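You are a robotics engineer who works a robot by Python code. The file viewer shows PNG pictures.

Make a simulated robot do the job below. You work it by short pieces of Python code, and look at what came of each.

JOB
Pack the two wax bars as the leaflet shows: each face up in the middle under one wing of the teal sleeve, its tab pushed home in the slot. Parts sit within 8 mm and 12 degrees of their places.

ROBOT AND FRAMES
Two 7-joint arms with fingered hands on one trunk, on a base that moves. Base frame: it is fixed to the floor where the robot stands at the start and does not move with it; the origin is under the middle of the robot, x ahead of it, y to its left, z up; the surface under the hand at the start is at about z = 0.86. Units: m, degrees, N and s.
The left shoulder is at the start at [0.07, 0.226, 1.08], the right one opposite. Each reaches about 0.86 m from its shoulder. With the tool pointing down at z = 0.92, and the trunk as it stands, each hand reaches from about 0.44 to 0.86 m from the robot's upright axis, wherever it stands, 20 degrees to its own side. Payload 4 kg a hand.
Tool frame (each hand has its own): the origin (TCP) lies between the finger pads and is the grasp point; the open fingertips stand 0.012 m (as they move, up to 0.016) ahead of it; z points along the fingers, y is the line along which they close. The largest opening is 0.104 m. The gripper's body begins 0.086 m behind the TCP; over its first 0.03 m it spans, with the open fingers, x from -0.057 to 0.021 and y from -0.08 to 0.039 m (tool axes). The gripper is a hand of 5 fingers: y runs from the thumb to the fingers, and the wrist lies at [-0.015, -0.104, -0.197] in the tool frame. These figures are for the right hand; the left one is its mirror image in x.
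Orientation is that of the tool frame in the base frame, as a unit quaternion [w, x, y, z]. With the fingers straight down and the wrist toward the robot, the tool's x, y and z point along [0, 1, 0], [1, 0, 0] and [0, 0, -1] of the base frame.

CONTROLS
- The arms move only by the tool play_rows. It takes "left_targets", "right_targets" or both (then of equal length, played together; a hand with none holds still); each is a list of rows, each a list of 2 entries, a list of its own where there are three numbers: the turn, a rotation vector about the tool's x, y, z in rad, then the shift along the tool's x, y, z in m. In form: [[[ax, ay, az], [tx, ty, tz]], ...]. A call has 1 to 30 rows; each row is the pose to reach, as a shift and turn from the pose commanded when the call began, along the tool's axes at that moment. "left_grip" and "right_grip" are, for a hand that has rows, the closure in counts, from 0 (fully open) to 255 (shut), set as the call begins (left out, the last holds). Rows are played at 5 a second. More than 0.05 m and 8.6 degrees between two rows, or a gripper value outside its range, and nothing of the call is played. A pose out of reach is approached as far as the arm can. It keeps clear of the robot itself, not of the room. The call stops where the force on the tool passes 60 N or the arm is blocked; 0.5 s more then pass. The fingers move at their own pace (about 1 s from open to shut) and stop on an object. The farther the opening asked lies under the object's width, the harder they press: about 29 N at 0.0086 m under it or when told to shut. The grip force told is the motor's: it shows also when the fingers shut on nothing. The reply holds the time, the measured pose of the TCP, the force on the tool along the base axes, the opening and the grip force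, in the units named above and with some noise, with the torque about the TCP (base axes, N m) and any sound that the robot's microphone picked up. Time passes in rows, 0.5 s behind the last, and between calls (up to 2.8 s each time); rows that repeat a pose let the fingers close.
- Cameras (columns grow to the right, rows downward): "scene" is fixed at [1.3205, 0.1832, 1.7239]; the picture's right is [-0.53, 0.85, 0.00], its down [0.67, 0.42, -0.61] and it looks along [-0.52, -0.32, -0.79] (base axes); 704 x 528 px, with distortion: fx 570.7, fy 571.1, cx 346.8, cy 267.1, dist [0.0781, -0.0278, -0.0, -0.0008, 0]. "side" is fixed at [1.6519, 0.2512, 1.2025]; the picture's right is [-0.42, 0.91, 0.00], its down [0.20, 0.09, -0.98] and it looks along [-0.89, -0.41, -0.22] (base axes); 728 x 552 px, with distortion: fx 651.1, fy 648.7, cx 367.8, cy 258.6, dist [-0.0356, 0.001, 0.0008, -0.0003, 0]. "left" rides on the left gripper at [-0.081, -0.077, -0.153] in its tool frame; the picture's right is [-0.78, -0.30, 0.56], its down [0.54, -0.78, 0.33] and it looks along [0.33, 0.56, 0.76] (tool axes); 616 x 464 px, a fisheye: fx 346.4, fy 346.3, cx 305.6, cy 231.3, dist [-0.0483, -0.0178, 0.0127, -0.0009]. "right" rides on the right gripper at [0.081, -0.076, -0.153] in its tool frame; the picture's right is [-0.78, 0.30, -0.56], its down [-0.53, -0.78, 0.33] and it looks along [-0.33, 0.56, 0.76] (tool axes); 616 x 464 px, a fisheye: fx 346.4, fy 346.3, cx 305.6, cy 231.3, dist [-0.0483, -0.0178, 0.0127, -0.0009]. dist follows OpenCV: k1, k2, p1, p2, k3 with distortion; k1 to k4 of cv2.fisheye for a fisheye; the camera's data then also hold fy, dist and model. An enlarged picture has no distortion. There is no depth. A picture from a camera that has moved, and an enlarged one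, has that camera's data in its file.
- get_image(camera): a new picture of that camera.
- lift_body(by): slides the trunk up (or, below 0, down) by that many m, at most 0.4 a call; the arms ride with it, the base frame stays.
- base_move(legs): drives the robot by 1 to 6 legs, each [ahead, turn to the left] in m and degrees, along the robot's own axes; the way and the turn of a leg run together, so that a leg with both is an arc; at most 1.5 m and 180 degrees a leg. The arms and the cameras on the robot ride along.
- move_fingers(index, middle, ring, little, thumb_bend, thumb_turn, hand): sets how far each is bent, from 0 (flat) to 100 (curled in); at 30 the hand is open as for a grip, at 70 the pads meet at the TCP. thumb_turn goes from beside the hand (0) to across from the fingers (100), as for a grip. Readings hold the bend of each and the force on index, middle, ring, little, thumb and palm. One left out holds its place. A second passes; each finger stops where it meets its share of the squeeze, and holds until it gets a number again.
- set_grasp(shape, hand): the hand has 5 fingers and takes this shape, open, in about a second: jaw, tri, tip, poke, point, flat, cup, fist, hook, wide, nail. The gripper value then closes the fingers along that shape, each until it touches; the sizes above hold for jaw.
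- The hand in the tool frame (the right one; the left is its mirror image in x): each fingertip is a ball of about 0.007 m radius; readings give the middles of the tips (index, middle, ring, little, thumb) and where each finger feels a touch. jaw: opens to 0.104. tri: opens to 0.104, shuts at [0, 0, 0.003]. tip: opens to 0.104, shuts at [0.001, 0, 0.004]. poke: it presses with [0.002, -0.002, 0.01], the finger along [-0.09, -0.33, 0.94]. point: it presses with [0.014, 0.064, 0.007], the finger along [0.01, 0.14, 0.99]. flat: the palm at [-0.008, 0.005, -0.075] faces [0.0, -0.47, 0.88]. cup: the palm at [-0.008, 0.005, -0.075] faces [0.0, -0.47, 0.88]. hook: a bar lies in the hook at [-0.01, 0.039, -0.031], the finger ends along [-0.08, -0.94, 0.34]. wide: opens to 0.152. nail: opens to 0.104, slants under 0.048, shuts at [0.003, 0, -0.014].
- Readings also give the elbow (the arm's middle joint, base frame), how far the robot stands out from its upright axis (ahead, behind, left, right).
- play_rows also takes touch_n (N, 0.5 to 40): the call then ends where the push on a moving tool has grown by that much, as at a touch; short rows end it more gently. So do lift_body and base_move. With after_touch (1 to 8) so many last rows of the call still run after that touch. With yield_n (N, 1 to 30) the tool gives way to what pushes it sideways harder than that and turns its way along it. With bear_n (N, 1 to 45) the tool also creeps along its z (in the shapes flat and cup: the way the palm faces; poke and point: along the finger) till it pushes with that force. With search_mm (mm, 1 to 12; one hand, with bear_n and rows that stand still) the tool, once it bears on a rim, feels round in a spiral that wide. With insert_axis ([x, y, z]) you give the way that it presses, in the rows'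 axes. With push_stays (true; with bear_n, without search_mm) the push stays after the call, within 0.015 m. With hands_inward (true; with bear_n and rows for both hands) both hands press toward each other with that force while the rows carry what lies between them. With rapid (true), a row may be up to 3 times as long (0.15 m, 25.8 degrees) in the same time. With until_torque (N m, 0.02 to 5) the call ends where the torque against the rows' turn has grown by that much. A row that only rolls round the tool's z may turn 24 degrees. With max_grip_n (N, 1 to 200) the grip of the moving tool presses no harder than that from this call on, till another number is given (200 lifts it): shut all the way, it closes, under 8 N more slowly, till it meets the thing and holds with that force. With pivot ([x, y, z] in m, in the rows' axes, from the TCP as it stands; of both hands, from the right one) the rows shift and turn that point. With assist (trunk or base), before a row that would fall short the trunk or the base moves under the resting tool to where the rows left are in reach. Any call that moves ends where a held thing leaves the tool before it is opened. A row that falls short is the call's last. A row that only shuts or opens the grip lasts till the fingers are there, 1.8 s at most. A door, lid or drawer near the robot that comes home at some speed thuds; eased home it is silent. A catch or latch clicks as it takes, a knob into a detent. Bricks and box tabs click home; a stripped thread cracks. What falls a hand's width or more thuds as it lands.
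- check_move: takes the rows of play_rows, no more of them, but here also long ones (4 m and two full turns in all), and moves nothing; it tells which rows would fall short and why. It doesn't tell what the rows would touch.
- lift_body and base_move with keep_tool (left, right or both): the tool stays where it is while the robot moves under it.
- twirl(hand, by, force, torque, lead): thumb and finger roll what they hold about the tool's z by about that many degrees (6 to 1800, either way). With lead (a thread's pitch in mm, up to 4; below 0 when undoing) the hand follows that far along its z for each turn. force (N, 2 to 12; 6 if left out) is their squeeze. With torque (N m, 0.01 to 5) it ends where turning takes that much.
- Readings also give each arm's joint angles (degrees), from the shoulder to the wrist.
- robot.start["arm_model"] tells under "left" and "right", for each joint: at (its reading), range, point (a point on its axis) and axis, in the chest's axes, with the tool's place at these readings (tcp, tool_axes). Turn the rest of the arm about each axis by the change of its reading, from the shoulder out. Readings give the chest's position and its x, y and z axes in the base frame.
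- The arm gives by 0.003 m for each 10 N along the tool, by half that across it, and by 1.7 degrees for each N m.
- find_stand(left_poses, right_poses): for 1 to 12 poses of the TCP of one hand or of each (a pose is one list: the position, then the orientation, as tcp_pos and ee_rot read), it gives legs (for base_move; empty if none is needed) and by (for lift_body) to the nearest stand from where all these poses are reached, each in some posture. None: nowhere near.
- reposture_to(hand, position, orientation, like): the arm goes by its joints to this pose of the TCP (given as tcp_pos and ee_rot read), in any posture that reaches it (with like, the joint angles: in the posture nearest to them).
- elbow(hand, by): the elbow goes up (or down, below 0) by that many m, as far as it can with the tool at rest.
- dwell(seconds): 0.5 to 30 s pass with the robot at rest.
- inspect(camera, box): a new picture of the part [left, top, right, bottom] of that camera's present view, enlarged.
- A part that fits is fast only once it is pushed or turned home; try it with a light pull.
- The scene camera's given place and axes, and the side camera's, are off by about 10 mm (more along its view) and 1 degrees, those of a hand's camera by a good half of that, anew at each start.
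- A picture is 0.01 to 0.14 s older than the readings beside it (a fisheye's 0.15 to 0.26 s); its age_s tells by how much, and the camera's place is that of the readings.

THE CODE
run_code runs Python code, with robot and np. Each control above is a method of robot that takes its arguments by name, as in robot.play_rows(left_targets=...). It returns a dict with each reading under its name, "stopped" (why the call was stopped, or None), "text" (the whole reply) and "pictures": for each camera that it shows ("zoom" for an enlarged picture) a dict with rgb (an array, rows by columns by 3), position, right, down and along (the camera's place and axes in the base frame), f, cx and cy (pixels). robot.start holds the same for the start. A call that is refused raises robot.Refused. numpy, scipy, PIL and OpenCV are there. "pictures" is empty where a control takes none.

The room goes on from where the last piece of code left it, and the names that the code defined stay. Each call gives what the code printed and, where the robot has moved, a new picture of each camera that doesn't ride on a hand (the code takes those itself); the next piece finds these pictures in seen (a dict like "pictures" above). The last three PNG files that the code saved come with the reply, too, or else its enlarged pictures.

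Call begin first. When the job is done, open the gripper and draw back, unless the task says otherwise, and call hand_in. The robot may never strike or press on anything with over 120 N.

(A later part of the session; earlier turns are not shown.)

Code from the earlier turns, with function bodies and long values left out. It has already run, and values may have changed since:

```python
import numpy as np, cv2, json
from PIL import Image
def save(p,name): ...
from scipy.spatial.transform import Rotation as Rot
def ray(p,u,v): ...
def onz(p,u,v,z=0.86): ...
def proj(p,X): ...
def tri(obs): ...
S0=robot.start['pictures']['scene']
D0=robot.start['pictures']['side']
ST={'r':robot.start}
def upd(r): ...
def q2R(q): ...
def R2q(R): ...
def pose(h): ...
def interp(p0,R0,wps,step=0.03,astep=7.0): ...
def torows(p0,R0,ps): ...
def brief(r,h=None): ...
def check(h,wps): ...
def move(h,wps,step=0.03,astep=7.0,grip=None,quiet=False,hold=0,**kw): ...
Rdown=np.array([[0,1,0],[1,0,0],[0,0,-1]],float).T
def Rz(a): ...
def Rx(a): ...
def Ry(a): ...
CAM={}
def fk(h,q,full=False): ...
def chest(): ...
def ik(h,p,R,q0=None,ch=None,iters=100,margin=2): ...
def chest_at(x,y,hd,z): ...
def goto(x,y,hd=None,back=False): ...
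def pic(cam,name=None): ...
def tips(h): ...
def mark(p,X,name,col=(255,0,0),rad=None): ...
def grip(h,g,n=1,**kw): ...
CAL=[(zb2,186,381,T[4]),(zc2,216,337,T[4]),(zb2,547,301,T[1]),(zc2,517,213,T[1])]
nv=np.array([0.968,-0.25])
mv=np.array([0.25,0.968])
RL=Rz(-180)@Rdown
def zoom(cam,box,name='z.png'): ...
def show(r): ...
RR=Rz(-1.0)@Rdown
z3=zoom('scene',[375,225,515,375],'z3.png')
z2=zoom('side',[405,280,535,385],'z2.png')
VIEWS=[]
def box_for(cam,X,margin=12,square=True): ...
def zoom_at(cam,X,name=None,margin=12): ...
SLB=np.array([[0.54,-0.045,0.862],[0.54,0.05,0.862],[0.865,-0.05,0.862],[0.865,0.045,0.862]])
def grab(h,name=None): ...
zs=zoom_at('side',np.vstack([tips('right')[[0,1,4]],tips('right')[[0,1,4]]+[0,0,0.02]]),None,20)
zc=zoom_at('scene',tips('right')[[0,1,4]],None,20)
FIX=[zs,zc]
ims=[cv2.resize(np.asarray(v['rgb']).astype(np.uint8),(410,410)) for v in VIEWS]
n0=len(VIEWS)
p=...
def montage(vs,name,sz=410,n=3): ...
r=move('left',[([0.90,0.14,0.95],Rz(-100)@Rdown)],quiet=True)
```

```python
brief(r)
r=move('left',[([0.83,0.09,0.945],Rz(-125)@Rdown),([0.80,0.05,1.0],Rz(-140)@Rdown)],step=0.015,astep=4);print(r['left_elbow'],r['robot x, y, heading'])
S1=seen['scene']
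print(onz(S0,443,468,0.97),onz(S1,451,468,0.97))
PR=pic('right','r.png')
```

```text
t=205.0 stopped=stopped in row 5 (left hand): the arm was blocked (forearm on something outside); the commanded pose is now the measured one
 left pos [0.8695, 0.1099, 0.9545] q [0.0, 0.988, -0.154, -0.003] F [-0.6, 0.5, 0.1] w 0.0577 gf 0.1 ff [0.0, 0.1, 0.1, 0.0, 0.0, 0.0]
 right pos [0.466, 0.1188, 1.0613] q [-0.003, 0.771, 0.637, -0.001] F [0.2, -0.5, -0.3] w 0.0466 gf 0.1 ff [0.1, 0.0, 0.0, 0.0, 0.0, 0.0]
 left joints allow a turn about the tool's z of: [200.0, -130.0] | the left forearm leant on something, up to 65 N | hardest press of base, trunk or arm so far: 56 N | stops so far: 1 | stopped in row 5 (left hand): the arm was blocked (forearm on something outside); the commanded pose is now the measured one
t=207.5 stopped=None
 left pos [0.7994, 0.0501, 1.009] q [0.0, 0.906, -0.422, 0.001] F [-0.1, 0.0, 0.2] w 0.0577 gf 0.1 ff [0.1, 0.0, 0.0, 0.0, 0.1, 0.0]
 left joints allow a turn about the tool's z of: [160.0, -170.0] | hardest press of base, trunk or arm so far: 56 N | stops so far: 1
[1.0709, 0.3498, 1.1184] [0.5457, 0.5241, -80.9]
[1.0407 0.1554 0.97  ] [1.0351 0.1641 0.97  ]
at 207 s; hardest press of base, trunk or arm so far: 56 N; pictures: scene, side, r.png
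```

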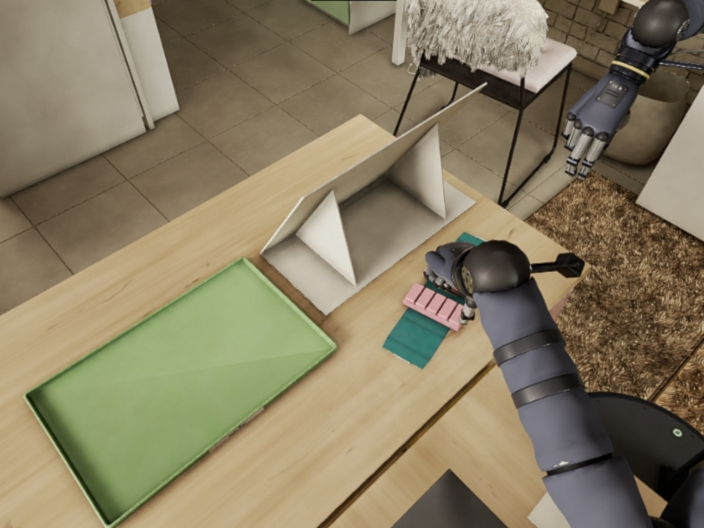

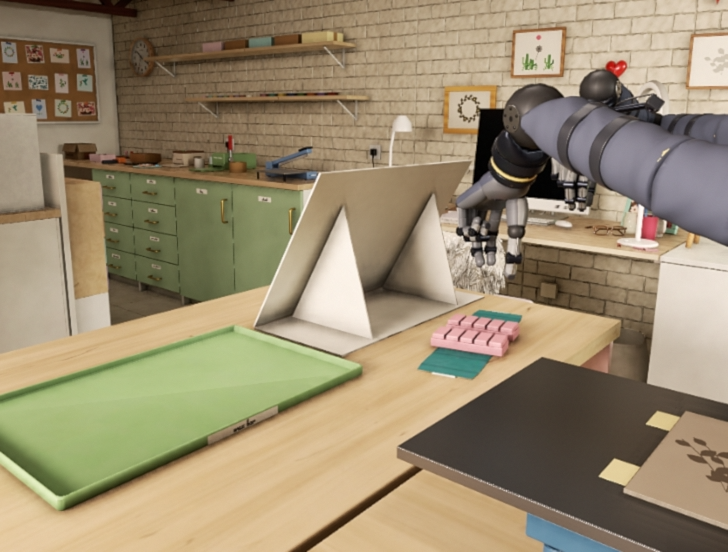

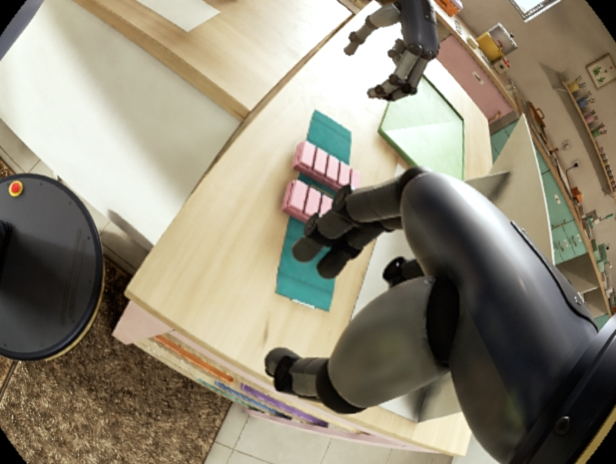

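```python
from scipy.optimize import least_squares
from scipy.ndimage import map_coordinates
z4=zoom('scene',[375,225,515,375],None)
FV=[z2,z3,z4]
for v in FIX: print(v['cam'])
montage([FIX[0],FIX[1]],'m.png',sz=600,n=2)
CORR={c:np.zeros(6) for c in ['left','right','scene','side']}
def cal(p,corr=None):
    c=(CORR if corr is None else corr)[p['cam']]; q=dict(p)
    Rc=np.stack([p['right'],p['down'],p['along']],1)
    dR=Rot.from_rotvec(c[:3]).as_matrix()
    if p['cam'] in('left','right'):
        Rt=p['tool'][1]; dR=Rt@dR@Rt.T; q['position']=p['position']+Rt@c[3:]
    else: q['position']=p['position']+c[3:]
    Rc=dR@Rc
    U,_,Vt=np.linalg.svd(Rc);Rc=U@Vt
    q['right'],q['down'],q['along']=Rc.T
    return q
def projp(p,X):
    if 'dist' in p: return proj(p,X)
    X=np.atleast_2d(X)-p['position'];z=X@p['along']
    return np.stack([p['cx']+p['f']*(X@p['right'])/z,p['cy']+p['f']*(X@p['down'])/z],1)
def sleeve_edges(dims):
    Wd,We,x3,xe=dims
    segs=[]
    for s in(-1,1):
        for t in(-1,1):
            segs.append(((s*0.066,t*Wd/2),(s*(x3-0.003),t*Wd/2),(0,t),10))
            segs.append(((s*(x3+0.003),t*(Wd/2-(Wd-We)/2*0.003/(xe-x3))),(s*(xe-0.003),t*(We/2+(Wd-We)/2*0.003/(xe-x3))),(0,t),3))
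            segs.append(((s*xe,t*0.023),(s*xe,t*(We/2-0.003)),(s,0),6))
    P=[];N=[]
    for a,b,n,k in segs:
        for u in np.linspace(0,1,k): P.append(np.array(a)*(1-u)+np.array(b)*u);N.append(n)
    return np.array(P),np.array(N,float)
def s2w(sp,P):
    P=np.atleast_2d(P); 
    if P.shape[1]==2: P=np.c_[P,np.zeros(len(P))]
    return P@Rz(sp[3]).T+np.array(sp[:3])
def tealness(p):
    im=np.asarray(p['rgb']).astype(float); return cv2.GaussianBlur((im[...,1]-im[...,0])/(im[...,1]+im[...,0]+20),(0,0),0.7)
def find_edges(v,q,sp,dims,rng):
    P,N=sleeve_edges(dims); a=projp(q,s2w(sp,P)); tn=projp(q,s2w(sp,P+0.001*N[:,::-1]))-a; o=projp(q,s2w(sp,P+0.001*N))-a
    n=np.c_[-tn[:,1],tn[:,0]];n/=np.linalg.norm(n,axis=1)[:,None]; n*=np.sign((n*o).sum(1))[:,None]
    T=tealness(v); im=np.asarray(v['rgb']).astype(float); out=[]
    ss=np.arange(-rng,rng+.01,0.5)
    for i in range(len(P)):
        pts=a[i]+ss[:,None]*n[i]
        if pts.min()<1 or pts[:,0].max()>T.shape[1]-2 or pts[:,1].max()>T.shape[0]-2: continue
        t=map_coordinates(T,[pts[:,1],pts[:,0]],order=1)
        ks=[k for k in range(6,len(ss)-9) if t[k]>0.07>=t[k+1] and t[k-6]>0.14 and t[k+8]<-0.015]
        if len(ks)!=1: continue
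        k=ks[0]; e=pts[k+8]; col=im[int(e[1]),int(e[0])]
        if col[1]-col[2]<12 or col.sum()<150: continue
        s=ss[k]+0.5*(t[k]-0.07)/(t[k]-t[k+1]); out.append((i,a[i]+s*n[i],n[i]))
    return out
ALLV=VIEWS+FV
sp=np.array([0.700,0.002,0.862,-1.0]);dims=np.array([0.082,0.0765,0.134,0.1565])
# first guess for the fixed cameras
CORR['scene'][3:]=[-0.012,-0.014,0];CORR['side'][3:]=[-0.011,-0.002,0]
cams=['left','right','scene','side']
PT=[(dict(c[0],cam=cm),c[1],c[2],c[3]) for c,cm in zip(CAL,['side','scene','side','scene'])]
def unpack(x):
    return {c:x[6*i:6*i+6] for i,c in enumerate(cams)},x[24:28],x[28:32],x[32:].reshape(-1,6)
def jit(q,j):
    q=dict(q);dR=Rot.from_rotvec(j[:3]).as_matrix();t=q['tool'][0]
    q['position']=t+dR@(q['position']-t)+j[3:]
    for k in('right','down','along'): q[k]=dR@q[k]
    return q
def res(x,E):
    corr,sp,dims,J=unpack(x);P,N=sleeve_edges(dims);W=s2w(sp,P);r=[]
    for k,(v,e) in enumerate(zip(ALLV,E)):
        q=cal(v,corr)
        if k<len(VIEWS): q=jit(q,J[k])
        if e:
            idx=[a[0] for a in e];uv=projp(q,W[idx]);r.append(((uv-np.array([a[1] for a in e]))*np.array([a[2] for a in e])).sum(1)/1.0)
    for v,u,w,X in PT:
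        q=cal(v,corr);r.append((projp(q,X)[0]-[u,w])/(q['f']*0.0008/np.linalg.norm(X-q['position'])))
    for c in cams:
        s=0.6 if c in('left','right') else 1
        r.append(corr[c]/np.array([0.012*s]*3+[0.008*s]*3))
    r.append((J/np.array([0.003]*3+[0.0006]*3)).ravel())
    return np.concatenate(r)
def runcal(x,rngs):
    for rng in rngs:
        corr,sp,dims,J=unpack(x)
        E=[find_edges(v,(jit(cal(v,corr),J[k]) if k<len(VIEWS) else cal(v,corr)),sp,dims,rng) for k,v in enumerate(ALLV)]
        o=least_squares(res,x,args=(E,),loss='soft_l1',f_scale=1.5,x_scale='jac',max_nfev=25);x=o.x
        print(rng,[len(e) for e in E],np.sqrt(np.mean(o.fun**2)).round(2),np.median(np.abs(o.fun)).round(2))
    return x
x=np.r_[np.concatenate([CORR[c] for c in cams]),sp,dims,np.zeros(6*len(VIEWS))]
x=runcal(x,[30,15,8])
corr,sp,dims,J=unpack(x);print(corr,sp,dims,np.abs(J).max(0))
```

```text
side
scene
30 [30, 60, 53, 44, 35, 55, 58, 69, 63, 62, 60, 31, 46] 1.23 0.21
15 [43, 68, 58, 48, 48, 55, 61, 70, 61, 61, 62, 34, 49] 0.63 0.16
8 [41, 69, 57, 47, 47, 55, 63, 69, 61, 61, 62, 34, 49] 0.47 0.18
{'left': array([-0.0018, -0.0058,  0.0019,  0.0043,  0.0015,  0.0041]), 'right': array([ 0.0037,  0.0034,  0.0061, -0.0037,  0.0111,  0.0061]), 'scene': array([-0.0039,  0.0197,  0.0102, -0.0024, -0.0053, -0.0125]), 'side': array([ 0.0081,  0.007 , -0.0042,  0.0033, -0.0062,  0.001 ])} [ 0.6968  0.0002  0.8626 -0.421 ] [0.0837 0.0753 0.152  0.1597] [0.0019 0.0021 0.0018 0.0006 0.001  0.0005]
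at 207 s; hardest press of base, trunk or arm so far: 56 N; pictures: m.png
```

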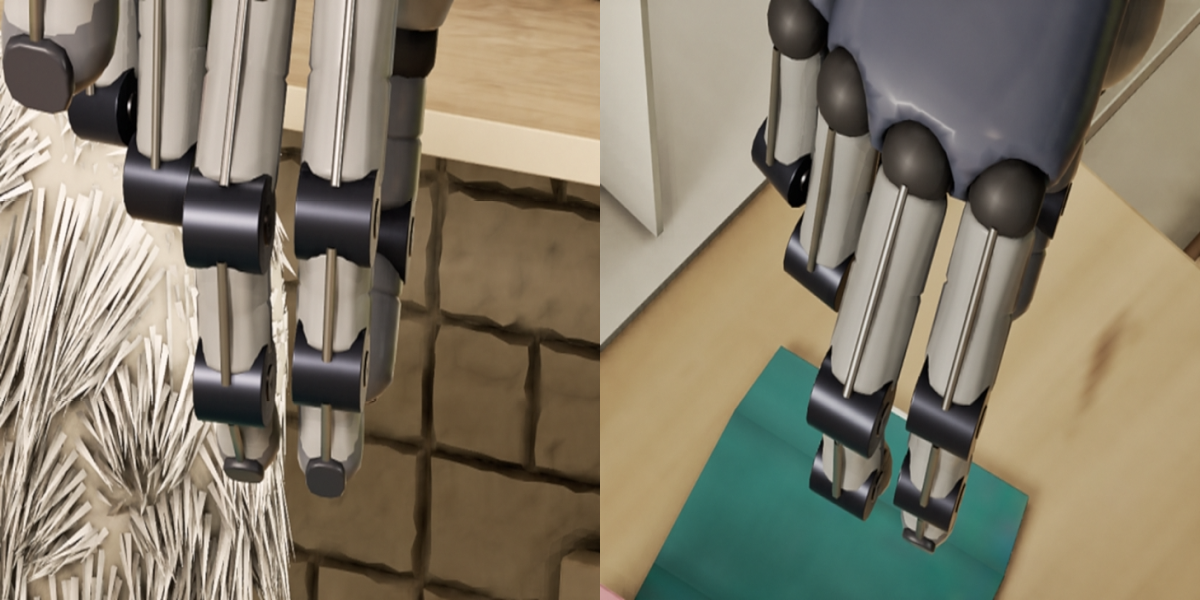

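```python
for c in cams: CORR[c]=corr[c].copy()
upd(robot.dwell(seconds=0.5))
TZ={}
for h in('left','right'):
    T=tips(h)[[0,1,4]]; v=zoom_at(h,T,None,25); v['tips']=T; TZ[h]=v
    mark(cal(v),T,h+'.png',rad=0.007); print(h,projp(cal(v),T),projp(v,T))
```

```text
left [[302.1547  75.1275]
 [228.5013 126.3315]
 [402.9029 514.0395]] [[298.8998  84.2416]
 [227.5212 133.9167]
 [395.3903 511.2913]]
right [[296.6422 119.4392]
 [384.5425 191.3301]
 [198.9936 567.828 ]] [[311.5993  93.1808]
 [393.6812 162.1139]
 [222.0676 503.8684]]
at 208 s; hardest press of base, trunk or arm so far: 56 N; pictures: scene, side, left.png, right.png
```

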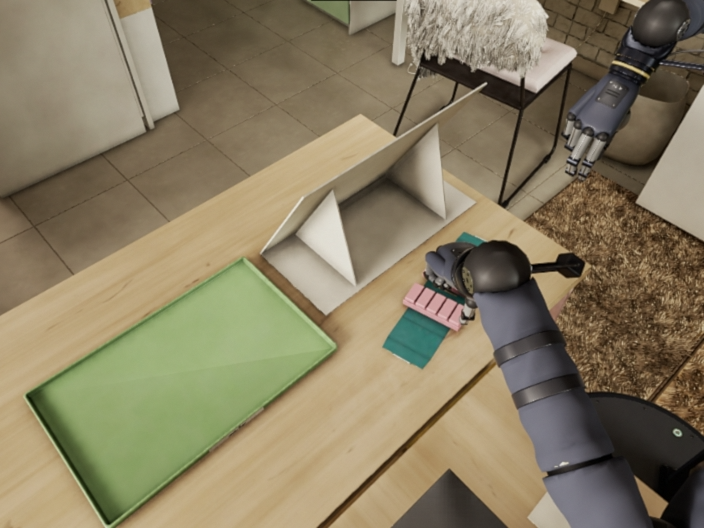

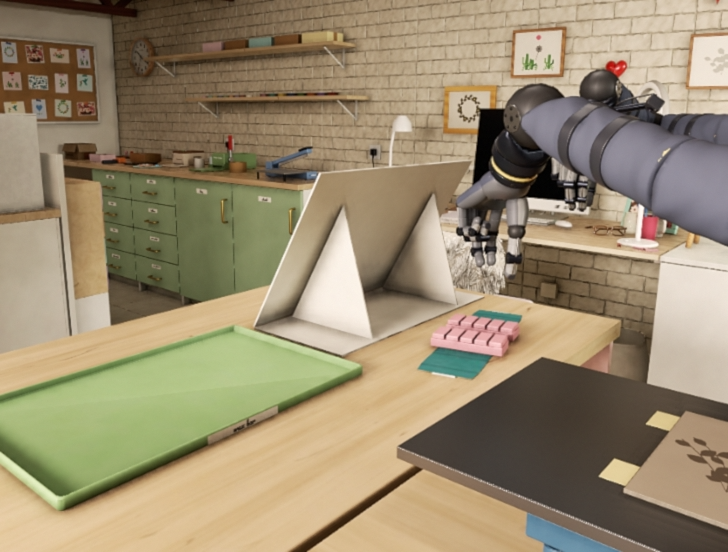

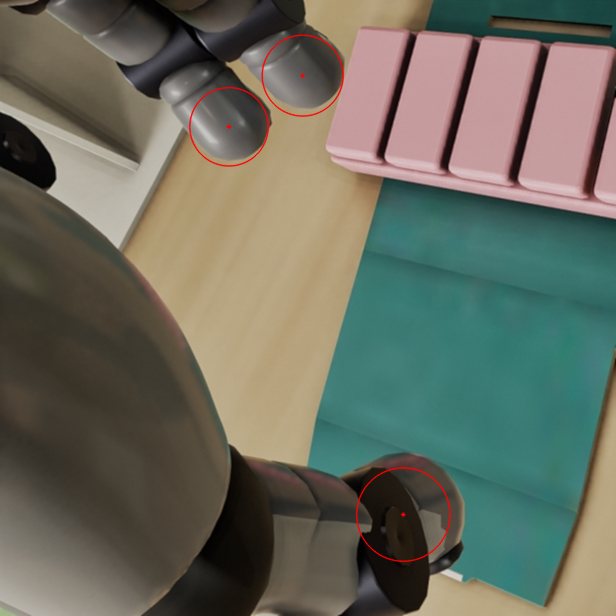

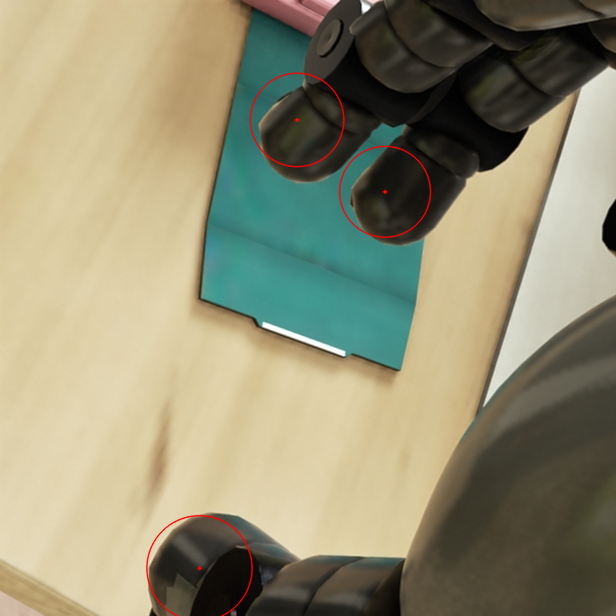

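```python
for h,uvs in dict(left=[(303,70),(228,121),(410,507)],right=[(303,138),(395,201),(206,570)]).items():
    for uv,X in zip(uvs,TZ[h]['tips']): PT.append((TZ[h],uv[0],uv[1],X))
_res=res
def res(x,E): return np.r_[_res(x,E),(x[31]-x[30]-0.0225)/0.00002]
x[30]=x[31]-0.0225
x=runcal(x,[12,8,8])
corr,sp,dims,J=unpack(x);print(corr,sp,dims,np.abs(J).max(0))
for c in cams: CORR[c]=corr[c].copy()
def rect(view,sp,z=0.0,xr=(-0.175,0.175),yr=(-0.07,0.07),s=3500):
    q=cal(view); xs=np.arange(xr[0],xr[1],1/s); ys=np.arange(yr[1],yr[0],-1/s)
    G=np.stack(np.meshgrid(xs,ys),-1).reshape(-1,2); uv=projp(q,s2w(sp,np.c_[G,np.full(len(G),z)])).reshape(len(ys),len(xs),2).astype(np.float32)
    im=cv2.remap(np.asarray(view['rgb']).astype(np.uint8),uv[...,0],uv[...,1],cv2.INTER_LINEAR)
    for xx in np.arange(np.ceil(xr[0]*100),xr[1]*100):
        u=int((xx/100-xr[0])*s); cv2.line(im,(u,0),(u,8),(0,0,255),1); cv2.putText(im,'%d'%xx,(u-8,20),0,0.35,(0,0,255),1)
    for yy in np.arange(np.ceil(yr[0]*100),yr[1]*100):
        v=int((yr[1]-yy/100)*s); cv2.line(im,(0,v),(8,v),(0,0,255),1); cv2.putText(im,'%d'%yy,(10,v+4),0,0.35,(0,0,255),1)
    return im
Image.fromarray(np.vstack([rect(VIEWS[1],sp),rect(VIEWS[8],sp)])).save('m.png')
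```

```text
12 [43, 68, 58, 46, 49, 55, 62, 69, 62, 62, 61, 34, 48] 0.55 0.14
8 [42, 68, 58, 46, 49, 55, 62, 69, 62, 59, 60, 34, 48] 0.34 0.14
8 [42, 68, 58, 46, 49, 55, 62, 69, 62, 59, 60, 34, 48] 0.34 0.14
{'left': array([-0.0017, -0.0066,  0.0034,  0.005 ,  0.0009,  0.0042]), 'right': array([ 0.0033,  0.0024,  0.0074, -0.0025,  0.0116,  0.0065]), 'scene': array([-0.0032,  0.0197,  0.0086, -0.0018, -0.0066, -0.0127]), 'side': array([ 0.0079,  0.007 , -0.0053,  0.0036, -0.0072,  0.0007])} [ 0.6974  0.0005  0.8624 -0.5096] [0.0838 0.0777 0.1372 0.1597] [0.0019 0.0022 0.0016 0.0005 0.001  0.0005]
at 208 s; hardest press of base, trunk or arm so far: 56 N; pictures: m.png
```

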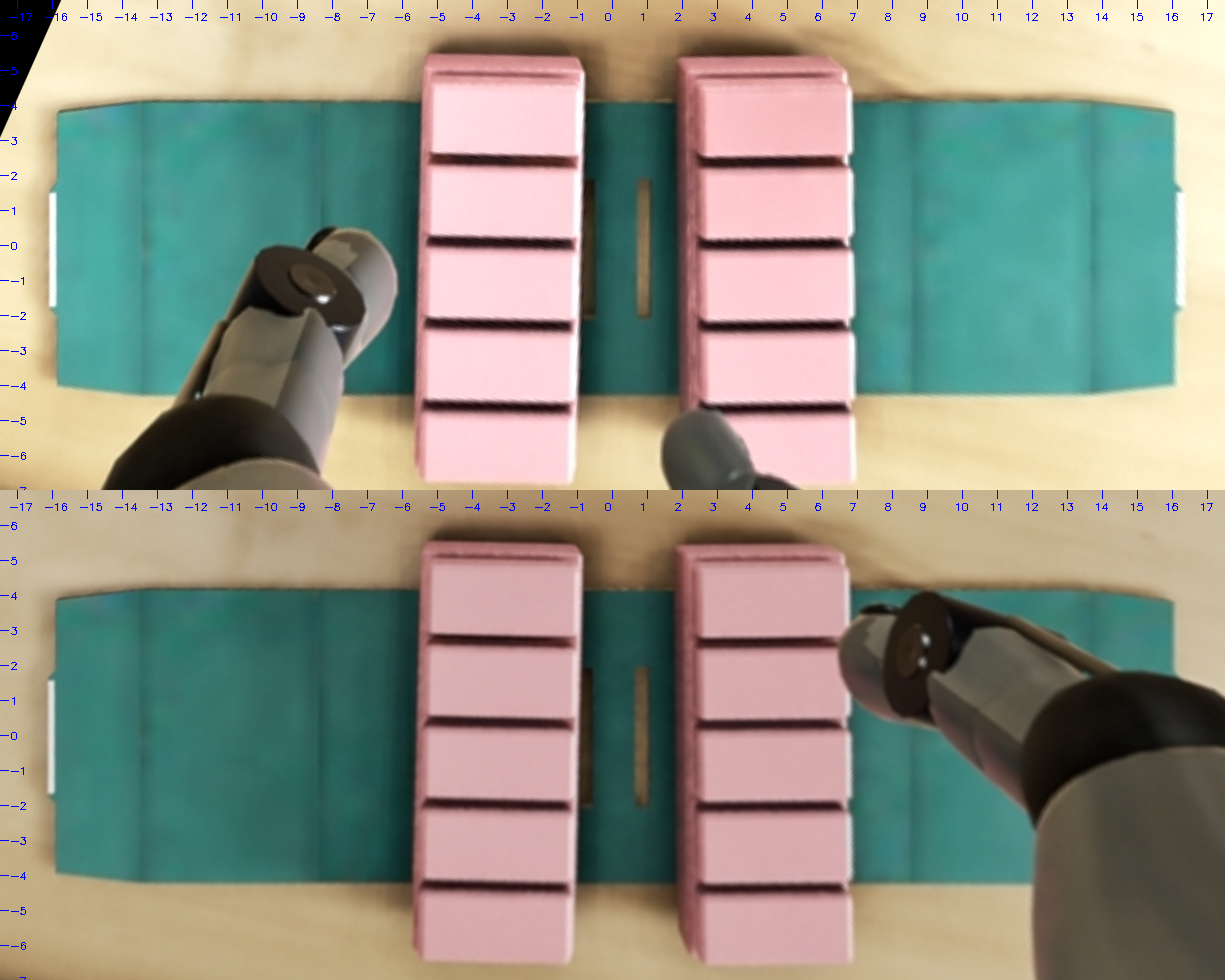

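```python
SP=sp.copy()
def boxdist(P,nr,mr,zr):
    P=np.atleast_2d(P);c=np.c_[P[:,:2]@nv,P[:,:2]@mv,P[:,2]]
    lo=np.array([nr[0],mr[0],zr[0]]);hi=np.array([nr[1],mr[1],zr[1]])
    return np.linalg.norm(np.maximum(0,np.maximum(lo-c,c-hi)),axis=1)
ta=tri([(cal(dict(S0,cam='scene')),303,196),(cal(dict(D0,cam='side')),319,172)])[0];tb=tri([(cal(dict(S0,cam='scene')),487,83),(cal(dict(D0,cam='side')),472,158)])[0]
CS0=cal(dict(S0,cam='scene'))
print('stand top',ta,tb,ta[:2]@nv,ta[:2]@mv,tb[:2]@nv,tb[:2]@mv)
for n,uv in dict(corner=(590,263),corner2=(360,114),st2=(327,314),st3=(476,202),t2=(499,365),tray=(336,346)).items():
    X=onz(CS0,*uv,0.861);print(n,X,(X[:2]@nv).round(3),(X[:2]@mv).round(3))
OBST={'press':((0.90,1.40),(0.68,0.95),(0.86,1.17)),'bed':((0.94,1.35),(0.39,1.2),(0.86,0.975)),
      'stand':((0.45,0.865),(-0.12,0.035),(0.86,1.125)),'rib':((0.50,0.82),(-0.12,0.07),(0.86,0.95))}
def clearance(h,pts,p,R):
    el,wr=pts[3],pts[5]; sh=pts[1]
    segs=[(sh,el,0.06),(el,wr,0.062)]
    out={}
    cam=p+R@CAM[h][0]
    for k,b in OBST.items():
        d=1
        for a,c,rad in segs+[(wr,p+R@np.array([0.015*(1 if h=='left' else -1),-0.03,-0.10]),0.045),(cam,cam,0.03)]:
            d=min(d,boxdist(np.linspace(a,c,8),*b).min()-rad)
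        out[k]=d
    return out
def predict(h,wps,verbose=True):
    p0,R0=pose(h);q=np.array(ST['r'][h+'_joint angles']);worst={k:1 for k in OBST};err=0
    for p,R in interp(p0,R0,wps,0.02,6):
        q,e,ea,pts=ik(h,p,R,q0=q,margin=0.5);err=max(err,e+ea*0.003)
        c=clearance(h,pts,p,R); worst={k:min(worst[k],c[k]) for k in c}
    if verbose: print(h,'pred elbow',pts[3].round(3),'q',q.round(0),'err %.4f'%err,{k:round(float(v),3) for k,v in worst.items()})
    return worst,err
def smove(h,wps,minclear=0.02,**kw):
    w,err=predict(h,wps,verbose=False)
    need=dict(press=0.06,bed=0.03,stand=minclear,rib=minclear)
    if any(w[k]<need[k] for k in w) or err>0.004:
        predict(h,wps); raise RuntimeError('unsafe or out of reach')
    return move(h,wps,**kw)
predict('left',[([0.9,0.0,1.05],RL)]);predict('right',[([0.52,0.13,1.0],Rz(-75)@Rdown)])
smove('left',[([0.92,-0.01,1.08],RL)]);print(ST['r']['left_elbow'])
smove('right',[([0.52,0.13,1.0],Rz(-75)@Rdown)]);print(ST['r']['right_elbow'])
r=upd(robot.set_grasp(shape='nail',hand='right'));ims=[]
for g in (60,125,150,190,225,255):
    r=grip('right',g,n=2,max_grip_n=5);print(g,r['right_grip_width'],r['right_fingertips'],r['right_bend'])
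    p,R=pose('right'); uv=proj(cal(dict(D0,cam='side')),p)[0]
    v=zoom('side',[uv[0]-35,uv[1]-45,uv[0]+35,uv[1]+20],None);mark(cal(v),tips('right')[[0,4]],'t.png',rad=0.007);ims.append(np.array(Image.open('t.png'))[:,90:639])
montage(ims,'m.png')
```

```text
stand top [ 0.8449 -0.1976  1.1265] [ 0.4456 -0.0876  1.1296] 0.867270007153122 0.01996278317291246 0.4531927405908505 0.026620726083928254
corner [0.4806 0.1983 0.861 ] 0.416 0.312
corner2 [ 0.325  -0.4134  0.861 ] 0.418 -0.319
st2 [ 0.8511 -0.1568  0.861 ] 0.863 0.061
st3 [ 0.4467 -0.052   0.861 ] 0.445 0.061
t2 [0.7793 0.1415 0.861 ] 0.719 0.332
tray [ 0.8974 -0.1071  0.861 ] 0.895 0.121
left pred elbow [1.026 0.278 1.146] q [  83.   43.  -60.   65.  111. -101.  -71.] err 0.0000 {'press': 0.012, 'bed': 0.086, 'stand': 0.144, 'rib': 0.204}
right pred elbow [0.187 0.123 1.169] q [ 90.  38. -82. 142.  59. -99.  94.] err 0.0000 {'press': 0.477, 'bed': 0.442, 'stand': 0.151, 'rib': 0.215}
left pred elbow [1.016 0.265 1.166] q [  88.   40.  -60.   56.  110. -106.  -75.] err 0.0000 {'press': 0.011, 'bed': 0.087, 'stand': 0.151, 'rib': 0.207}
Traceback (most recent call last):
  File "code53", line 39, in <module>
    smove('left',[([0.92,-0.01,1.08],RL)]);print(ST['r']['left_elbow'])
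    ~~~~~^^^^^^^^^^^^^^^^^^^^^^^^^^^^^^^^^
  File "code53", line 36, in smove
    predict(h,wps); raise RuntimeError('unsafe or out of reach')
                    ^^^^^^^^^^^^^^^^^^^^^^^^^^^^^^^^^^^^^^^^^^^^
RuntimeError: unsafe or out of reach
at 208 s; hardest press of base, trunk or arm so far: 56 N; pictures: none, as the robot has not moved
```

```python
r=upd(robot.lift_body(by=0.2));print(r['left_elbow'],r['right_elbow'],r['left_tcp_pos'],r['right_tcp_pos'],r['stopped'])
smove('left',[([0.82,0.03,1.27],Rz(-160)@Rdown)]);print(ST['r']['left_elbow'])
r=upd(robot.base_move(legs=[[-0.2,0]]));print(r['stopped'],r['robot x, y, heading'])
r=goto(0.462,0.562,-77);brief(r);print(r['left_elbow'],r['right_elbow'],r['chest position'])
```

```text
[1.0713, 0.3487, 1.321] [0.0732, 0.212, 1.364] [0.7993, 0.0509, 1.2093] [0.4662, 0.1209, 1.26] None
t=212.2 stopped=None
 left pos [0.8217, 0.0304, 1.2711] q [0.002, 0.818, -0.575, -0.001] F [0.7, -0.4, -0.8] w 0.0577 gf 0.1 ff [0.0, 0.1, 0.1, 0.0, 0.0, 0.0]
 left joints allow a turn about the tool's z of: [130.0, -220.0] | hardest press of base, trunk or arm so far: 56 N | stops so far: 1
[1.0498, 0.3102, 1.3374]
None [0.506, 0.72, -80.6]
[[0, -24.961510325328504], [0.16401219466856717, 0], [0, 28.5615103253285]] None [0.4683, 0.5614, -77.8]
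t=219.2 stopped=None
 left pos [0.7649, 0.0862, 1.2748] q [0.001, 0.834, -0.552, 0.003] F [-0.2, 0.3, -0.2] w 0.0577 gf 0.0 ff [0.0, 0.0, 0.0, 0.1, 0.1, 0.0]
 right pos [0.4042, 0.1571, 1.262] q [0.0, 0.751, 0.661, 0.002] F [0.7, 0.0, 0.0] w 0.0466 gf 0.0 ff [0.1, 0.1, 0.0, 0.0, 0.1, 0.0]
 hardest press of base, trunk or arm so far: 56 N | stops so far: 1
[0.9834, 0.3736, 1.3421] [-0.0022, 0.2468, 1.3637] [0.4793, 0.558, 1.3755]
at 219 s; hardest press of base, trunk or arm so far: 56 N; pictures: scene, side
```

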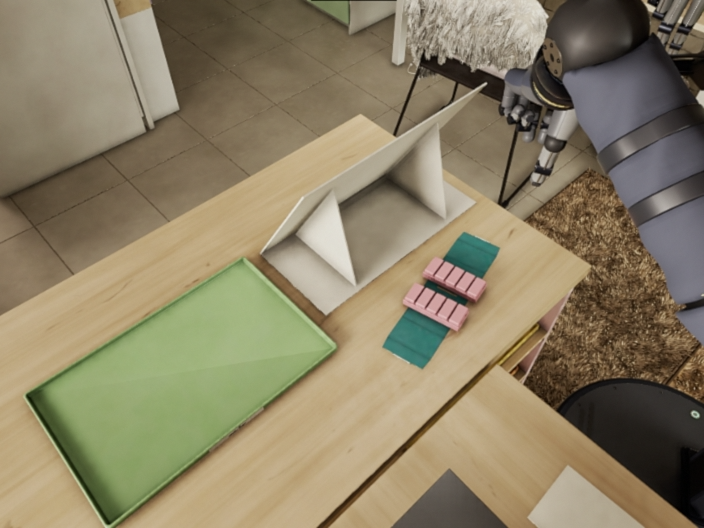

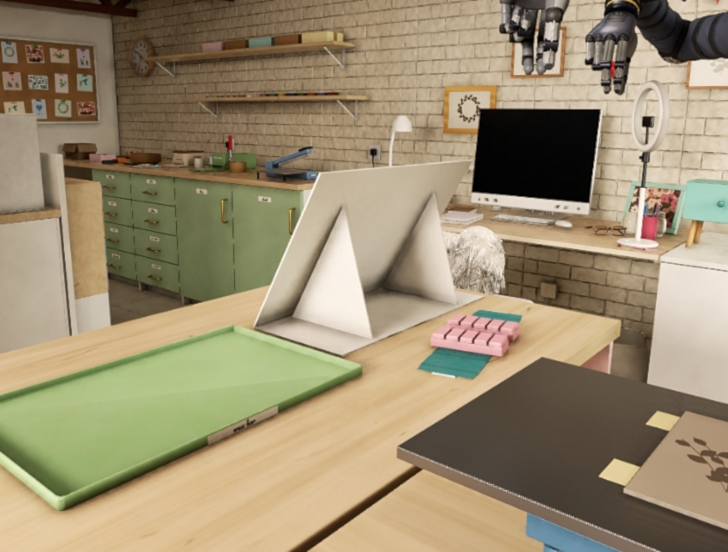

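```python
r=upd(robot.lift_body(by=-0.17));print(r['left_elbow'],r['right_elbow'],r['left_tcp_pos'],r['right_tcp_pos'],r['chest position'],r['stopped'])
predict('left',[([0.80,0.0,1.08],RL)])
smove('left',[([0.80,0.0,1.08],RL)]);print(ST['r']['left_elbow'])
smove('right',[([0.50,0.10,1.0],Rz(-70)@Rdown)]);print(ST['r']['right_elbow'])
def fit_sleeve(views,sp0,rngs=(25,10),free=(0,1,3)):
    sp=np.array(sp0,float);free=list(free)
    for rng in rngs:
        Q=[cal(v) for v in views];E=[find_edges(v,q,sp,dims,rng) for v,q in zip(views,Q)];P,N=sleeve_edges(dims)
        def f(y):
            s=sp.copy();s[free]=y;W=s2w(s,P)
            return np.concatenate([((projp(q,W[[a[0] for a in e]])-np.array([a[1] for a in e]))*np.array([a[2] for a in e])).sum(1) for q,e in zip(Q,E) if e])
        o=least_squares(f,sp[free],loss='soft_l1',x_scale='jac');sp[free]=o.x
    print([v['cam'] for v in views],[len(e) for e in E],'rms %.2f'%np.sqrt(np.mean(o.fun**2)),sp);return sp
upd(robot.dwell(seconds=0.5))
for c in cams: 
    try: fit_sleeve([zoom_at(c,SLB,None)],SP)
    except Exception as e: print(c,e)
r=upd(robot.set_grasp(shape='nail',hand='right'));ims=[]
for g in (60,125,150,190,225,255):
    r=grip('right',g,n=2,max_grip_n=5);print(g,r['right_grip_width'],r['right_fingertips'],r['right_bend'])
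    p,R=pose('right'); uv=proj(cal(dict(D0,cam='side')),p)[0]
    v=zoom('side',[uv[0]-35,uv[1]-45,uv[0]+35,uv[1]+20],None);mark(cal(v),tips('right')[[0,4]],'t.png',rad=0.007);ims.append(np.array(Image.open('t.png'))[:,90:639])
montage(ims,'m.png')
```

```text
[0.984, 0.3716, 1.1735] [-0.0036, 0.2479, 1.1936] [0.7762, 0.0843, 1.1016] [0.4157, 0.1557, 1.0935] [0.4926, 0.5541, 1.2048] None
left pred elbow [0.935 0.278 1.178] q [  87.   30.  -63.   56.  108. -100.  -70.] err 0.0000 {'press': 0.037, 'bed': 0.136, 'stand': 0.122, 'rib': 0.216}
left pred elbow [0.935 0.278 1.178] q [  87.   30.  -63.   56.  108. -100.  -70.] err 0.0000 {'press': 0.037, 'bed': 0.136, 'stand': 0.122, 'rib': 0.216}
Traceback (most recent call last):
  File "code55", line 4, in <module>
    smove('left',[([0.80,0.0,1.08],RL)]);print(ST['r']['left_elbow'])
    ~~~~~^^^^^^^^^^^^^^^^^^^^^^^^^^^^^^^
  File "code53", line 36, in smove
    predict(h,wps); raise RuntimeError('unsafe or out of reach')
                    ^^^^^^^^^^^^^^^^^^^^^^^^^^^^^^^^^^^^^^^^^^^^
RuntimeError: unsafe or out of reach
at 222 s; hardest press of base, trunk or arm so far: 56 N; pictures: scene, side
```

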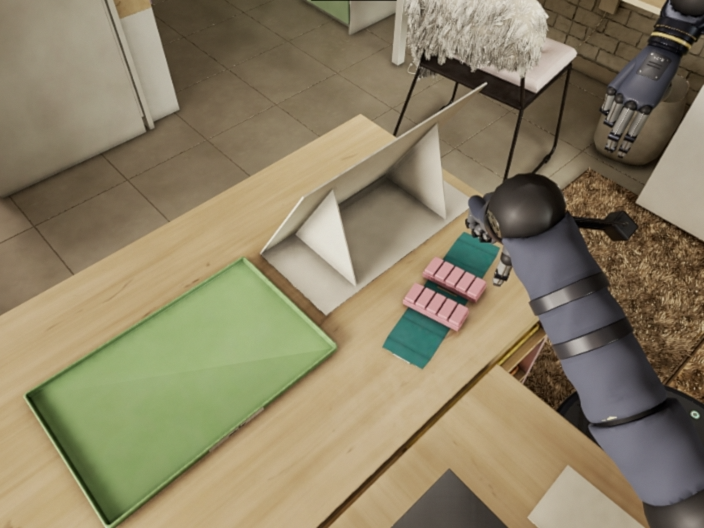

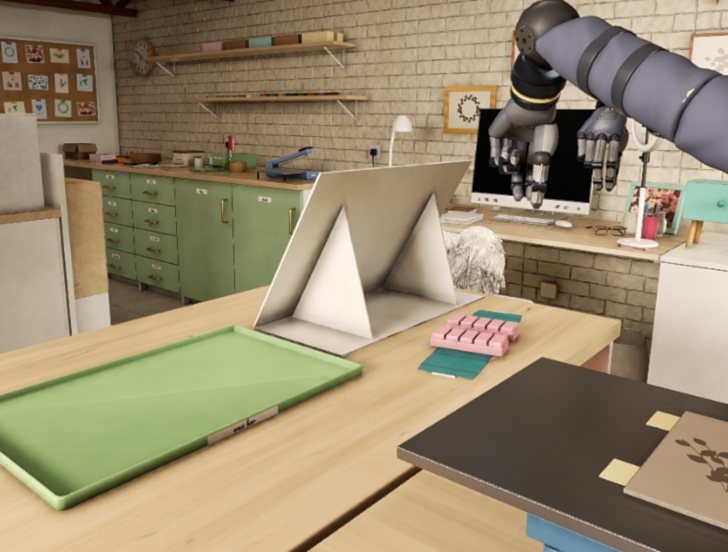

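```python
for i in range(3):
    r=upd(robot.dwell(seconds=1.0));print(r['time_s'],r['robot x, y, heading'],r['chest position'],r['chest axes'],r['left_tcp_pos'],r['right_tcp_pos'],r['left_elbow'])
def fit_sleeve(views,sp0,rngs=(25,10),free=(0,1,3)):
    sp=np.array(sp0,float);free=list(free)
    for rng in rngs:
        Q=[cal(v) for v in views];E=[find_edges(v,q,sp,dims,rng) for v,q in zip(views,Q)];P,N=sleeve_edges(dims)
        def f(y):
            s=sp.copy();s[free]=y;W=s2w(s,P)
            return np.concatenate([((projp(q,W[[a[0] for a in e]])-np.array([a[1] for a in e]))*np.array([a[2] for a in e])).sum(1) for q,e in zip(Q,E) if e])
        o=least_squares(f,sp[free],loss='soft_l1',x_scale='jac');sp[free]=o.x
    print([v['cam'] for v in views],[len(e) for e in E],'rms %.2f'%np.sqrt(np.mean(o.fun**2)),sp);return sp
for c in cams: 
    try: fit_sleeve([zoom_at(c,SLB,None)],SP,rngs=(45,25,10))
    except Exception as e: print(c,e)
```

```text
222.7 [0.4682, 0.5615, -77.7] [0.4923, 0.554, 1.2048] [[0.2154, -0.9764, -0.0131], [0.9763, 0.2156, -0.0201], [0.0225, -0.0085, 0.9997]] [0.7739, 0.0842, 1.1004] [0.4147, 0.1557, 1.0923] [0.9838, 0.3738, 1.1728]
223.7 [0.4682, 0.5615, -77.8] [0.4923, 0.5539, 1.2048] [[0.2153, -0.9765, -0.0131], [0.9763, 0.2155, -0.0201], [0.0224, -0.0085, 0.9997]] [0.7739, 0.0842, 1.1003] [0.4148, 0.1557, 1.0921] [0.9838, 0.3738, 1.1728]
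224.7 [0.4682, 0.5615, -77.8] [0.4923, 0.5539, 1.2048] [[0.2153, -0.9765, -0.0132], [0.9763, 0.2155, -0.0201], [0.0225, -0.0085, 0.9997]] [0.774, 0.0842, 1.1002] [0.4148, 0.1557, 1.0921] [0.9838, 0.3738, 1.1728]
['left'] [69] rms 0.25 [ 0.6982  0.0006  0.8624 -0.4539]
['right'] [30] rms 0.16 [ 0.6963  0.0008  0.8624 -0.4081]
['scene'] [73] rms 0.21 [ 0.6974  0.0005  0.8624 -0.5016]
['side'] [60] rms 0.31 [ 0.6974  0.0005  0.8624 -0.5055]
at 225 s; hardest press of base, trunk or arm so far: 56 N; pictures: scene, side, 267_zoom.png, 269_zoom.png, 271_zoom.png
```

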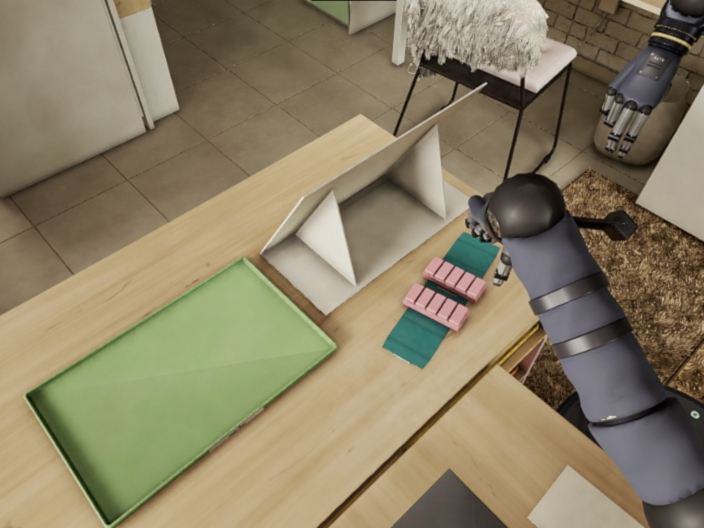

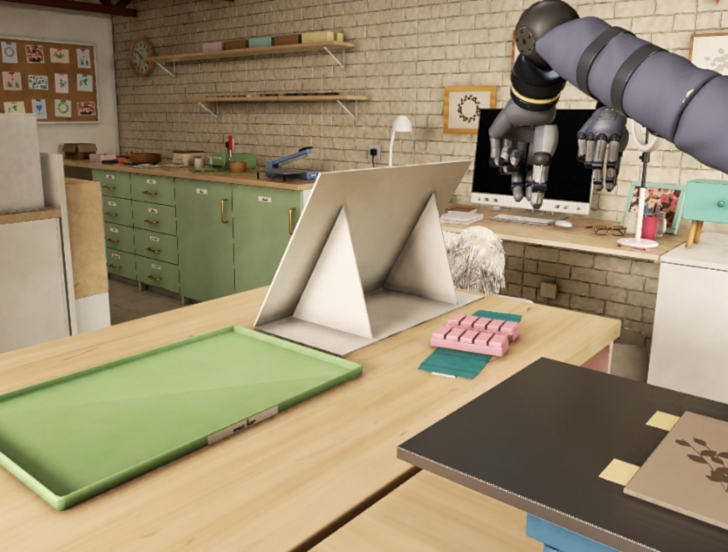

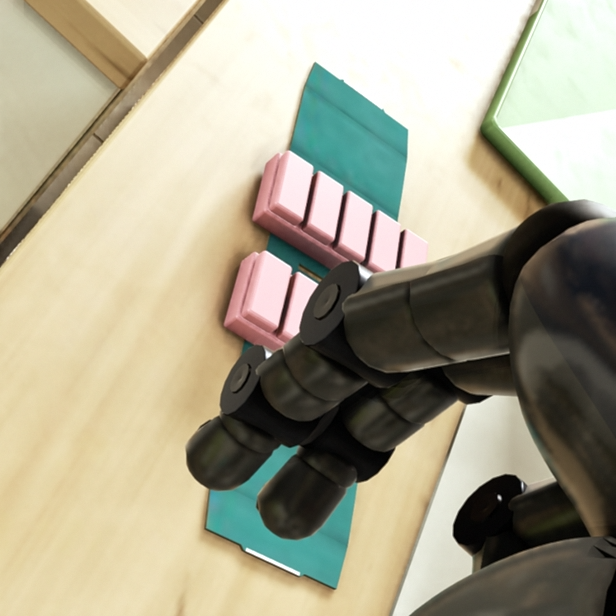

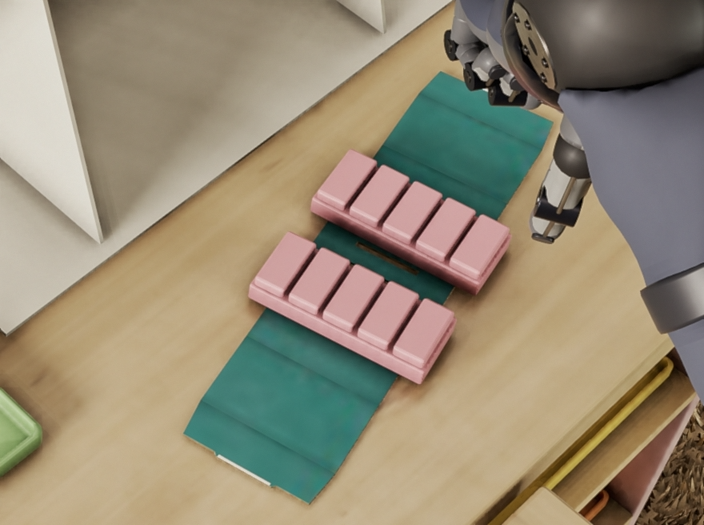

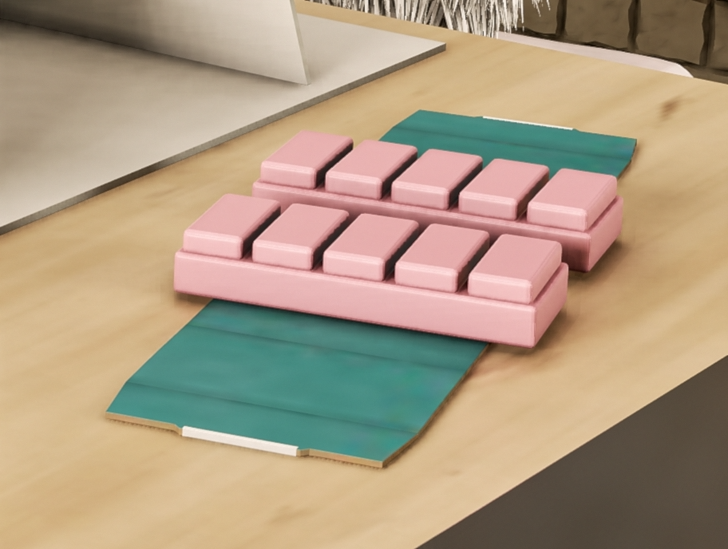

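```python
def smove(h,wps,minclear=0.02,**kw):
    w,err=predict(h,wps,verbose=False); w0,_=predict(h,[pose(h)],verbose=False)
    need=dict(press=0.06,bed=0.03,stand=minclear,rib=minclear)
    if any(w[k]<min(need[k],w0[k]-0.003) for k in w) or err>0.004:
        predict(h,wps); raise RuntimeError('unsafe or out of reach')
    return move(h,wps,**kw)
smove('left',[([0.76,0.03,1.11],RL)]);r=ST['r'];print(r['left_elbow'],r['chest axes'])
PR=pic('right','r.png');PLf=pic('left','l.png')
PRc=cal(dict(PR,cam='right'))
```

```text
t=226.6 stopped=None
 left pos [0.7592, 0.0317, 1.1102] q [0.0, 0.708, -0.706, 0.001] F [-0.4, 0.1, 0.9] w 0.0577 gf 0.0 ff [0.0, 0.0, 0.0, 0.0, 0.1, 0.0]
 left joints allow a turn about the tool's z of: [40.0, -240.0] | hardest press of base, trunk or arm so far: 56 N | stops so far: 1
[0.9195, 0.2968, 1.1863] [[0.2153, -0.9765, -0.0129], [0.9763, 0.2156, -0.0201], [0.0224, -0.0083, 0.9997]]
at 227 s; hardest press of base, trunk or arm so far: 56 N; pictures: scene, side, r.png, l.png
```

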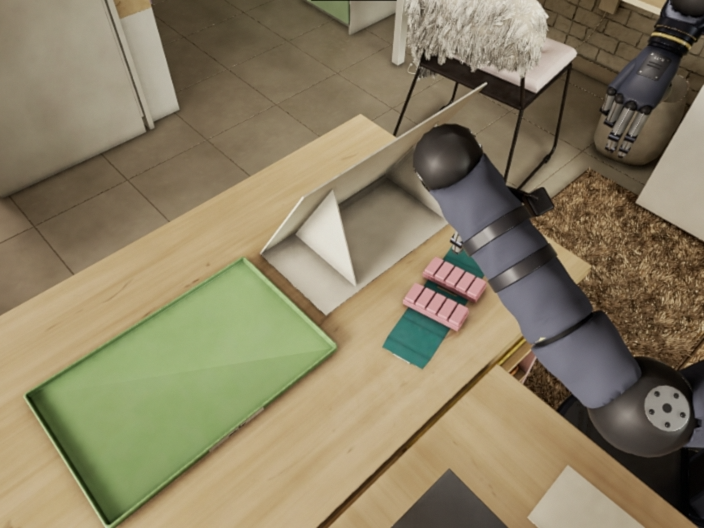

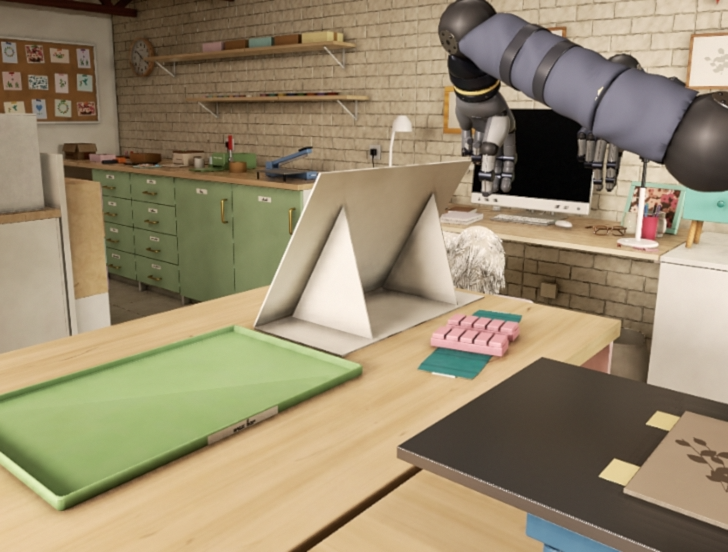

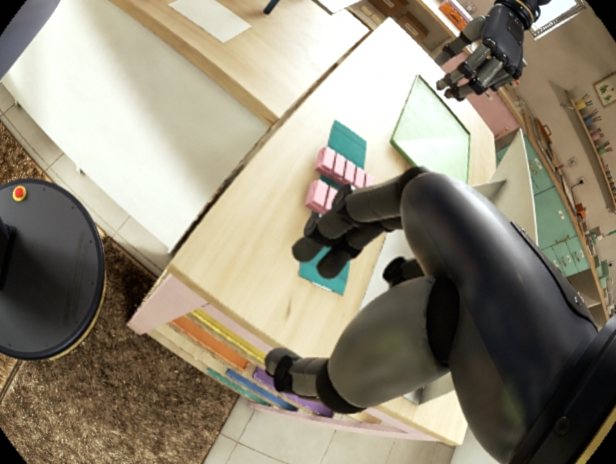

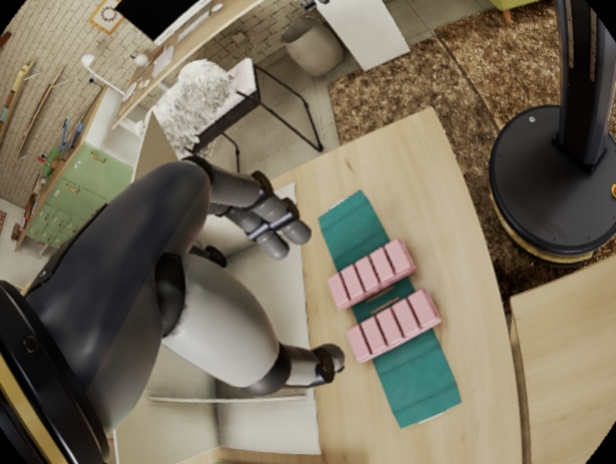

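```python
PLc=cal(dict(PLf,cam='left'))
for P_,uv in [(PLc,(437,38)),(PLc,(488,122)),(PRc,(3,388)),(PRc,(20,362)),(PRc,(104,235)),(PRc,(158,277)),(PRc,(3,112))]:
    X=onz(P_,*uv,0.01);print(X,(X[:2]@nv).round(3),(X[:2]@mv).round(3))
r=upd(robot.base_move(legs=[[-0.04,0]]));r=upd(robot.dwell(seconds=1));print(r['robot x, y, heading'],r['chest position'],r['chest axes'],r['left_elbow'])
```

```text
[-0.6673  0.7394  0.01  ] -0.831 0.549
[-0.0069  0.5571  0.01  ] -0.146 0.538
[0.053  0.5731 0.01  ] -0.092 0.568
[0.179  0.5299 0.01  ] 0.041 0.558
[0.7443 0.3936 0.01  ] 0.622 0.567
[0.6916 0.1432 0.01  ] 0.634 0.311
[0.9841 1.1337 0.01  ] 0.669 1.343
[0.4562, 0.5982, -77.6] [0.4555, 0.602, 1.2057] [[0.2153, -0.9765, 0.0004], [0.9765, 0.2153, 0.0009], [-0.001, 0.0002, 1.0]] [0.9123, 0.3353, 1.185]
at 229 s; hardest press of base, trunk or arm so far: 56 N; pictures: scene, side
```

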